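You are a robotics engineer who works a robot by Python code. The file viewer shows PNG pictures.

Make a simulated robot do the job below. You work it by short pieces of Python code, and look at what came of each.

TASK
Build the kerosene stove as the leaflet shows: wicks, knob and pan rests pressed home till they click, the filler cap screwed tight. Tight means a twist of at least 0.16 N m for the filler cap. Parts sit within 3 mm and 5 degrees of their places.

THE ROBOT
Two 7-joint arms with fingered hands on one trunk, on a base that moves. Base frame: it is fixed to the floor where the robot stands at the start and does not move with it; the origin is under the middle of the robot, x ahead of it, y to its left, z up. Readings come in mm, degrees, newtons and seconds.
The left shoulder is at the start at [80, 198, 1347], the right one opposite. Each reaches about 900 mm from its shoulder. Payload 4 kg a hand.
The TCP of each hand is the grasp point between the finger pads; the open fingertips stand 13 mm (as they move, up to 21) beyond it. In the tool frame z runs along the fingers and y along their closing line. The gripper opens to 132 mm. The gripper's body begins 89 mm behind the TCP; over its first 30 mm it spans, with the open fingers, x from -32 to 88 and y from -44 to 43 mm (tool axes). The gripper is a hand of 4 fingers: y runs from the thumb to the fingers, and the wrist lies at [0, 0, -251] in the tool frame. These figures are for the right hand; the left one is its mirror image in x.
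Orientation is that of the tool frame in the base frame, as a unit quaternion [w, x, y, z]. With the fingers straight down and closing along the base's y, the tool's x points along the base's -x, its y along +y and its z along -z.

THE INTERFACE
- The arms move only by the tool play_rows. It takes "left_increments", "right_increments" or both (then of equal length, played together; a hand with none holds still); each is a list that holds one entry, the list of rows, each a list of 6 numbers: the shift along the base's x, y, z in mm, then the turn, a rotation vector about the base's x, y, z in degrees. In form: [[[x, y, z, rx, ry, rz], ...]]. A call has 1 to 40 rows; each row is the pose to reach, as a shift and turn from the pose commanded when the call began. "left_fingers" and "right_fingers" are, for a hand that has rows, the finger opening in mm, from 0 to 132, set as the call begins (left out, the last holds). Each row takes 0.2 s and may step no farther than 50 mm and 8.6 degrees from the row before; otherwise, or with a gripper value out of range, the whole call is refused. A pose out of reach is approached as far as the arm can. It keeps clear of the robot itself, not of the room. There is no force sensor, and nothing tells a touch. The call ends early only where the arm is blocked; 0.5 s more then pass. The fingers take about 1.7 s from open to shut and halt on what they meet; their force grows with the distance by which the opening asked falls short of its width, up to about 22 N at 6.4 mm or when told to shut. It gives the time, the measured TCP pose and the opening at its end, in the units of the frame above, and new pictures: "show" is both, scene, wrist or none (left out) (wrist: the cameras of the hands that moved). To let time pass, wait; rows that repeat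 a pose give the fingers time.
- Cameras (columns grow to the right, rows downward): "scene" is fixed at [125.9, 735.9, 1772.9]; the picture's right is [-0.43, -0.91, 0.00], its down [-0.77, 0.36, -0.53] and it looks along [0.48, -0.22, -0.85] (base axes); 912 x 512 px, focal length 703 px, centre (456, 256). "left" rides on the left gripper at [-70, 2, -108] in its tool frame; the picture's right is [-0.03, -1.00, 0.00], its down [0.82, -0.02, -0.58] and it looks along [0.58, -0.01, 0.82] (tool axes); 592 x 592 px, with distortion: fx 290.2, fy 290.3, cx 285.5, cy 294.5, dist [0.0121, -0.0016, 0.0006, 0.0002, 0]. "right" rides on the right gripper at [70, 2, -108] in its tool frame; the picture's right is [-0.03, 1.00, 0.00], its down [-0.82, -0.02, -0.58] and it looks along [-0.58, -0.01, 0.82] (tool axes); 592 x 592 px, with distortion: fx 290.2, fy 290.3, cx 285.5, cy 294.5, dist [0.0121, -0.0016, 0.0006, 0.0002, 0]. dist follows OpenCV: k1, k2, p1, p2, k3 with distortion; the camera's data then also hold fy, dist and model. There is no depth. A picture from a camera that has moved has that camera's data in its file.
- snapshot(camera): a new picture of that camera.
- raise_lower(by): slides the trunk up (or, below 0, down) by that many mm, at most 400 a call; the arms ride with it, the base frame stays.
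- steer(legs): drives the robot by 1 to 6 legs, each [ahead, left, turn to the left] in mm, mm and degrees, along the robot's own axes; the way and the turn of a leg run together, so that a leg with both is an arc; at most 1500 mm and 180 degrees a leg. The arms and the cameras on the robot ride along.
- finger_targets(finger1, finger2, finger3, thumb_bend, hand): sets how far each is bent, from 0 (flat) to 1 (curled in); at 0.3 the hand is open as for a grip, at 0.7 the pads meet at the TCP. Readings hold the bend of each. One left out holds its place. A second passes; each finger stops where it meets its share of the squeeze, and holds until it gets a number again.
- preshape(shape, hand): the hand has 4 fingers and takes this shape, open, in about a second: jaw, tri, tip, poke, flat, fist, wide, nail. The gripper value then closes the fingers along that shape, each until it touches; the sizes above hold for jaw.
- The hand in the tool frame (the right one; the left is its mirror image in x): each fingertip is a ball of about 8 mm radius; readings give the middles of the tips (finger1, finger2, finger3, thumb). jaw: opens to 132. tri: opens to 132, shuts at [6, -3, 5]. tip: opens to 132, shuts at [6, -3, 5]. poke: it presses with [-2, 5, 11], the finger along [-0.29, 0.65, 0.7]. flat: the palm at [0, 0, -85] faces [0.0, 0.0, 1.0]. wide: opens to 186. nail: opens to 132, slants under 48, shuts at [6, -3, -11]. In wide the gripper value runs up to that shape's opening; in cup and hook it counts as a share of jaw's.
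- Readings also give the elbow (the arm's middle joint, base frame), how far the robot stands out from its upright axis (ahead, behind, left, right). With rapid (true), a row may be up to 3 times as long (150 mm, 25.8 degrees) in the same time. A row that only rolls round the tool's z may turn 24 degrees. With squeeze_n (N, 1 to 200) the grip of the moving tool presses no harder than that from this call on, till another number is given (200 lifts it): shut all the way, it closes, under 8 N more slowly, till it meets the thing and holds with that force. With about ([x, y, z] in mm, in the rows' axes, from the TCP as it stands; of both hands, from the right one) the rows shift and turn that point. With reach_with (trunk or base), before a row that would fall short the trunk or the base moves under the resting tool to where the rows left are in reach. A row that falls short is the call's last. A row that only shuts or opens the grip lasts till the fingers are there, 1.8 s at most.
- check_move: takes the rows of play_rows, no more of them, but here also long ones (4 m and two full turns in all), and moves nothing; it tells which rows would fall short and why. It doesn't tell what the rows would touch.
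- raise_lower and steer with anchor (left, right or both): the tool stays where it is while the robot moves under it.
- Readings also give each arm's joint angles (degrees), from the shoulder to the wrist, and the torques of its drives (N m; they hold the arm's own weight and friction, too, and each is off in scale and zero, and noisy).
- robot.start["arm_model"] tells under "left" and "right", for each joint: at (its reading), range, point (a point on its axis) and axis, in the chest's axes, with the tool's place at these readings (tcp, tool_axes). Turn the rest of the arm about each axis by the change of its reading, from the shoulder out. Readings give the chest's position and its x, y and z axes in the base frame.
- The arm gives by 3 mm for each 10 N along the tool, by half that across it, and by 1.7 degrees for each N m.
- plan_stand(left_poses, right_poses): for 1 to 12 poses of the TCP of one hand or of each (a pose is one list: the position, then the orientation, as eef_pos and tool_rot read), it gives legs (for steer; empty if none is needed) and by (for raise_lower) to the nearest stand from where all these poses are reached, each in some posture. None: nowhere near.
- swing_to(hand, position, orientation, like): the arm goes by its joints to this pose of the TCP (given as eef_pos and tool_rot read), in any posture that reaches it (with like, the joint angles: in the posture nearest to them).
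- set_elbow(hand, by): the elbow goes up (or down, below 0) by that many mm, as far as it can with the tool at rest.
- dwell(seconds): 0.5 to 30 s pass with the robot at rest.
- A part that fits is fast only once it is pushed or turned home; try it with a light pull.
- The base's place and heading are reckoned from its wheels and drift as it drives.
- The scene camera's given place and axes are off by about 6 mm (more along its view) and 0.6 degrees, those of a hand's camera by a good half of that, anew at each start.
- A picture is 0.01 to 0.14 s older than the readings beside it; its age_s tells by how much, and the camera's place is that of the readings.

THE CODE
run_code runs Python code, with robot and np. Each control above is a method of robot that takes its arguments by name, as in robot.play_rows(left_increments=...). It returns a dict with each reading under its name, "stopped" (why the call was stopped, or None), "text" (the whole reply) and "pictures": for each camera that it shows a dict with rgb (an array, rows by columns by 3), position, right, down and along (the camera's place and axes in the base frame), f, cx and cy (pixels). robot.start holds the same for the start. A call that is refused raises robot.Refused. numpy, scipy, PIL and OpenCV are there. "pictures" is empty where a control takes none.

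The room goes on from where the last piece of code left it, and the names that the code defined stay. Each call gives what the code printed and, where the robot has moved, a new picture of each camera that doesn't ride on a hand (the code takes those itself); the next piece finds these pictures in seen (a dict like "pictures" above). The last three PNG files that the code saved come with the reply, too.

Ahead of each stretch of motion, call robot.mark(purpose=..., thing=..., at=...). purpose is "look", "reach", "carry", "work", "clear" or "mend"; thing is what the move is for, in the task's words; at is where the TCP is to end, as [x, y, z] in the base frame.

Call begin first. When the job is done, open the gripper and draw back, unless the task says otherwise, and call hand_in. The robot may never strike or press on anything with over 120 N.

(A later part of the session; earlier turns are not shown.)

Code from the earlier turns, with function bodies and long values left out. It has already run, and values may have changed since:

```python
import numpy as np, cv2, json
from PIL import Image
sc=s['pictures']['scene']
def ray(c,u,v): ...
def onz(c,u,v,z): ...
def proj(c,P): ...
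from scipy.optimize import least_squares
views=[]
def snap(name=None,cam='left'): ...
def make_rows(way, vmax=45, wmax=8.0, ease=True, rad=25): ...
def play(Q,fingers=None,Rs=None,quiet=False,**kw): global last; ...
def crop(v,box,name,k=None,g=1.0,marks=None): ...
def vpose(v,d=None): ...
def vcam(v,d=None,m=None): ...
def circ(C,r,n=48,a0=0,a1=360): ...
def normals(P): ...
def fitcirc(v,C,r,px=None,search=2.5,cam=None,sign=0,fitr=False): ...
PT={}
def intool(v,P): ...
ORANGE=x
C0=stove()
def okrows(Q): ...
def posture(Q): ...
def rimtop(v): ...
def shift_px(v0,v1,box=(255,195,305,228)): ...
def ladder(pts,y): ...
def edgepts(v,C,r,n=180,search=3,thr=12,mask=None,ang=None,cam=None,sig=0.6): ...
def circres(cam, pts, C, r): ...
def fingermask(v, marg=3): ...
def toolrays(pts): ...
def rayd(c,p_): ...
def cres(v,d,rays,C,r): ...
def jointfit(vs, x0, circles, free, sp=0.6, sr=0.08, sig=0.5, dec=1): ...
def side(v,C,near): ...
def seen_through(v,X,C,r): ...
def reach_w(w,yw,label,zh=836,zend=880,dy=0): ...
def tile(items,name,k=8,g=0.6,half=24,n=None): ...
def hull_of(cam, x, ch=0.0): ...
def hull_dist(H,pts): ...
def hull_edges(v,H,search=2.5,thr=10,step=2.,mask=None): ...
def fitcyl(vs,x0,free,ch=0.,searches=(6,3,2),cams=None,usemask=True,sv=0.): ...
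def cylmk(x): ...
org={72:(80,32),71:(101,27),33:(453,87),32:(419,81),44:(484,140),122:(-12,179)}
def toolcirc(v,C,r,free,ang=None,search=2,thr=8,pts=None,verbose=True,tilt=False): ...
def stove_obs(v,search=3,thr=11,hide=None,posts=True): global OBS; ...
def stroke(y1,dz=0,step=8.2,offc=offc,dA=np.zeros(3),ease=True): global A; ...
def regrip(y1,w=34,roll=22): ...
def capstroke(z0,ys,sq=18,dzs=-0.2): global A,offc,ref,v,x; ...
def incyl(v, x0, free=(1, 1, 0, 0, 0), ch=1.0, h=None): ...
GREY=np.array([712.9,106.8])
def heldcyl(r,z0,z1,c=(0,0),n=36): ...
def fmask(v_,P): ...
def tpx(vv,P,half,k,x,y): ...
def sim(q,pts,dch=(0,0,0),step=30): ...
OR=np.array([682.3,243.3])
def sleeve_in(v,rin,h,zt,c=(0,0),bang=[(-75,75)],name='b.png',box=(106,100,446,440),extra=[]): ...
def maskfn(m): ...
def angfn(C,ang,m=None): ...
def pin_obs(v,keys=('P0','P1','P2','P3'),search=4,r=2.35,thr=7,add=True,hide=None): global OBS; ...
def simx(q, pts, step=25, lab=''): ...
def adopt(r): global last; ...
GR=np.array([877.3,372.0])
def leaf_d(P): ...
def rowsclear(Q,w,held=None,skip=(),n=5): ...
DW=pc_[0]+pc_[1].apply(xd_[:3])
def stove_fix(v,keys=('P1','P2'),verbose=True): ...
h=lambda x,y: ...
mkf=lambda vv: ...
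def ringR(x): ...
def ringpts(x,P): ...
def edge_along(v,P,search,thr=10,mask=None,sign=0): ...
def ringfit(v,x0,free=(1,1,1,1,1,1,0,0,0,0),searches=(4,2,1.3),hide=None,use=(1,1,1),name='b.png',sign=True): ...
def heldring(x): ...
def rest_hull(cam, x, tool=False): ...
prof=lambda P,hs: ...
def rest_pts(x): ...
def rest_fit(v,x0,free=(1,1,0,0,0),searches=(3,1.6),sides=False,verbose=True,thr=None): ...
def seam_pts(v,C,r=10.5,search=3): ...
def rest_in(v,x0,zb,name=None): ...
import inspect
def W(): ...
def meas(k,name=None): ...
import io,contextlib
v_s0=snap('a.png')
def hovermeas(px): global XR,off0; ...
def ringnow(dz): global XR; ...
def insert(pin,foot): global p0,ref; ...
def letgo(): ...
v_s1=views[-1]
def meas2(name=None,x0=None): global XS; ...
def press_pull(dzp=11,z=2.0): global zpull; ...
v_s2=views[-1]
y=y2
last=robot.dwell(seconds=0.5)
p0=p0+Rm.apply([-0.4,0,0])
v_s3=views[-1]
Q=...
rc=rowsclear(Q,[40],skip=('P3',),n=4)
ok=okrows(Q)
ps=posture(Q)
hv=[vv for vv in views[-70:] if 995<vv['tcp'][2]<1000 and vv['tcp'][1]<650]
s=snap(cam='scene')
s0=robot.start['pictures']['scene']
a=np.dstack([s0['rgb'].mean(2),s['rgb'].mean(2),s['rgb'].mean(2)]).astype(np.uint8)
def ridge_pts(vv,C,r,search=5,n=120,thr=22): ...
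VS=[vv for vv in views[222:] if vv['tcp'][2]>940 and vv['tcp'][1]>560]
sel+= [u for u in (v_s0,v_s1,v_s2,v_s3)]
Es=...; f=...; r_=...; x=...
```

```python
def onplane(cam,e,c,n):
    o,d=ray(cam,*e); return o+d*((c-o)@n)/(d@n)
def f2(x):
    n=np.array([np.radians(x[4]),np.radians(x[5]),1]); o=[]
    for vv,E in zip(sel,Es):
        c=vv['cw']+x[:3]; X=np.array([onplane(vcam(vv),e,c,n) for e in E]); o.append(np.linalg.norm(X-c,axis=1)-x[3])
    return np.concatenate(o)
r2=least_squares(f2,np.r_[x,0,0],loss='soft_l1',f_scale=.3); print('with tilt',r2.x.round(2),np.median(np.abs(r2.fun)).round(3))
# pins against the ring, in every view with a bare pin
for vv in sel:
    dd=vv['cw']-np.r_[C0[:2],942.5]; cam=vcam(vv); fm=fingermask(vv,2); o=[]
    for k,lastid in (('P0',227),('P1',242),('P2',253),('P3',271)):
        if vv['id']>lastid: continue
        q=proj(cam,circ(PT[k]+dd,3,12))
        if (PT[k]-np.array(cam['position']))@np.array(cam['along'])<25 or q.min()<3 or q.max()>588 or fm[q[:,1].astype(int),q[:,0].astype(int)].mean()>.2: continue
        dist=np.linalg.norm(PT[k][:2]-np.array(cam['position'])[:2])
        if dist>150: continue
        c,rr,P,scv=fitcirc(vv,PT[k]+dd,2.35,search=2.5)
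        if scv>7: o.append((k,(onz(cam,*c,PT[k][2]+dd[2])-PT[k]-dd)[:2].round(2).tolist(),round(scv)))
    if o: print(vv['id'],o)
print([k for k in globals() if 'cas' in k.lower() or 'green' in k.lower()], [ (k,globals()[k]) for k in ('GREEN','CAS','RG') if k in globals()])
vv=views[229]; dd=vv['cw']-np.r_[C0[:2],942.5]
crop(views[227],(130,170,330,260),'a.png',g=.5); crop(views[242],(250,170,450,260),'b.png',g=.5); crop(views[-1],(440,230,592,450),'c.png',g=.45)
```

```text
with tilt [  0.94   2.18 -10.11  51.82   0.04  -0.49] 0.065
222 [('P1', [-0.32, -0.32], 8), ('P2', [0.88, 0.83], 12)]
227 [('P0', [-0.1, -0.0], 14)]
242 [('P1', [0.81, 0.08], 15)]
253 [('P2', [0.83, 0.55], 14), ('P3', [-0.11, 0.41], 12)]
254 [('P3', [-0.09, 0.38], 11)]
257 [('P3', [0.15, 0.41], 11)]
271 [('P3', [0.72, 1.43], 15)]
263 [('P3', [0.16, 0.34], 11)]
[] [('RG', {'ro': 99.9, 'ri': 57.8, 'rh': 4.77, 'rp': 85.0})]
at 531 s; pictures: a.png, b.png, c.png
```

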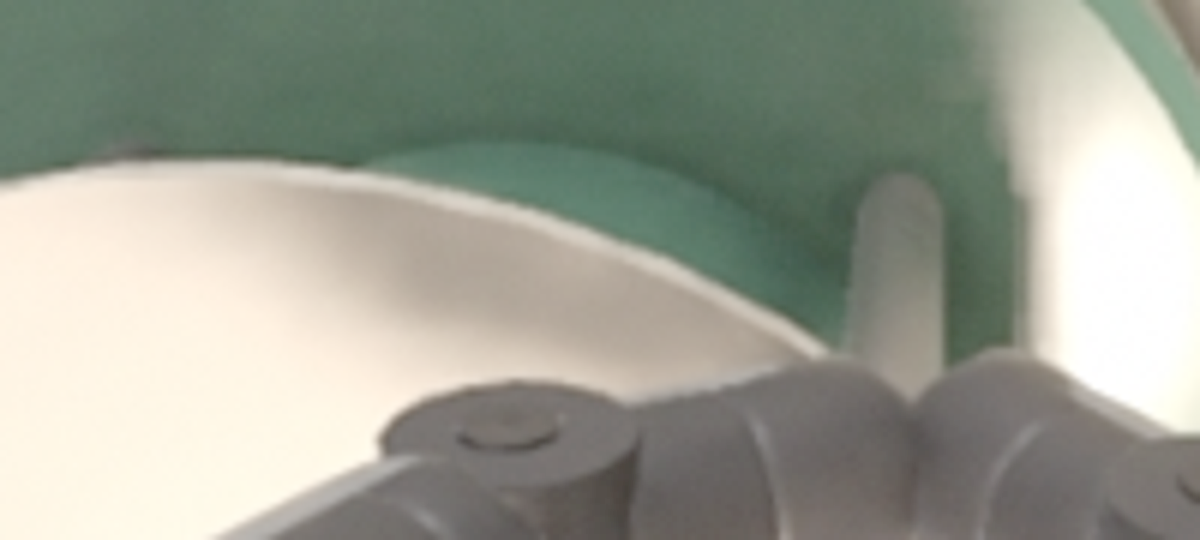

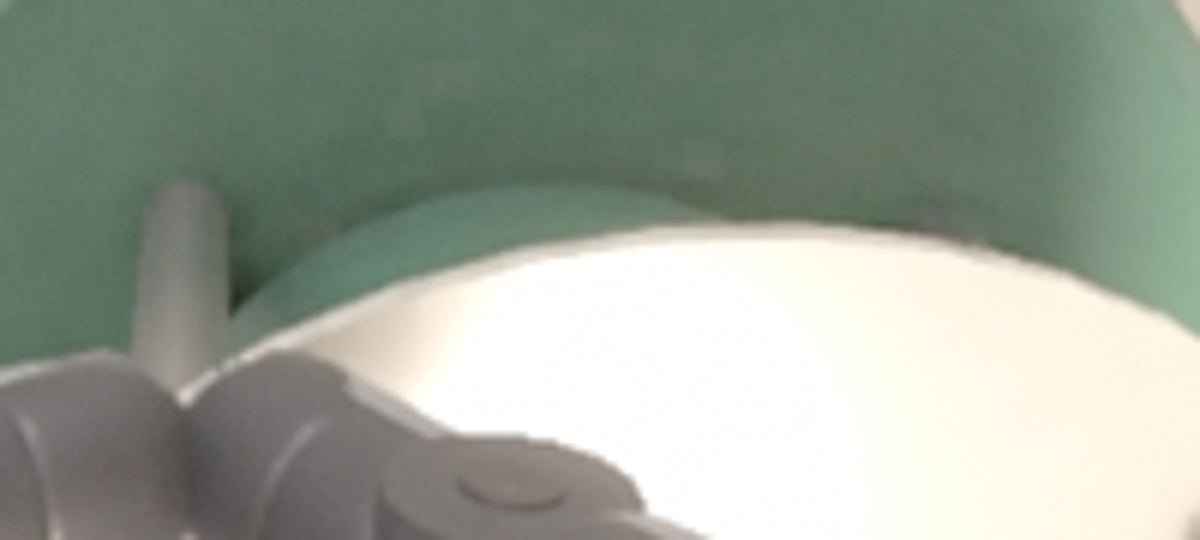

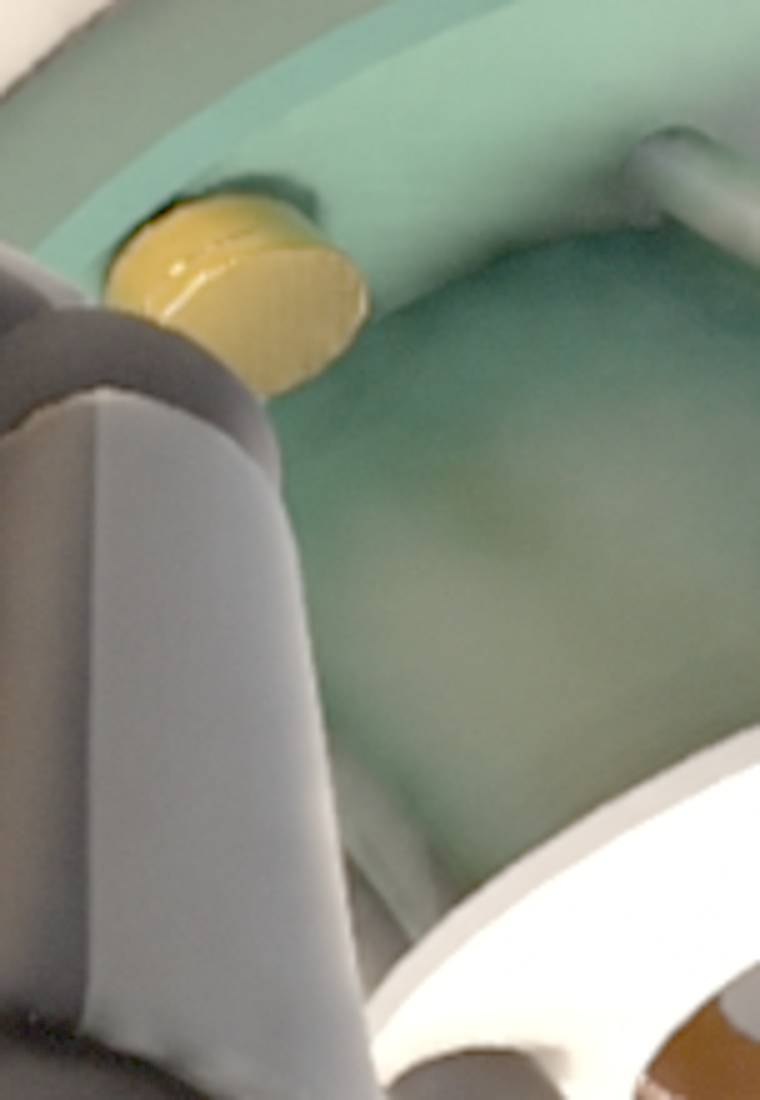

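Request:
hand_in()

```text
Handed in.
```

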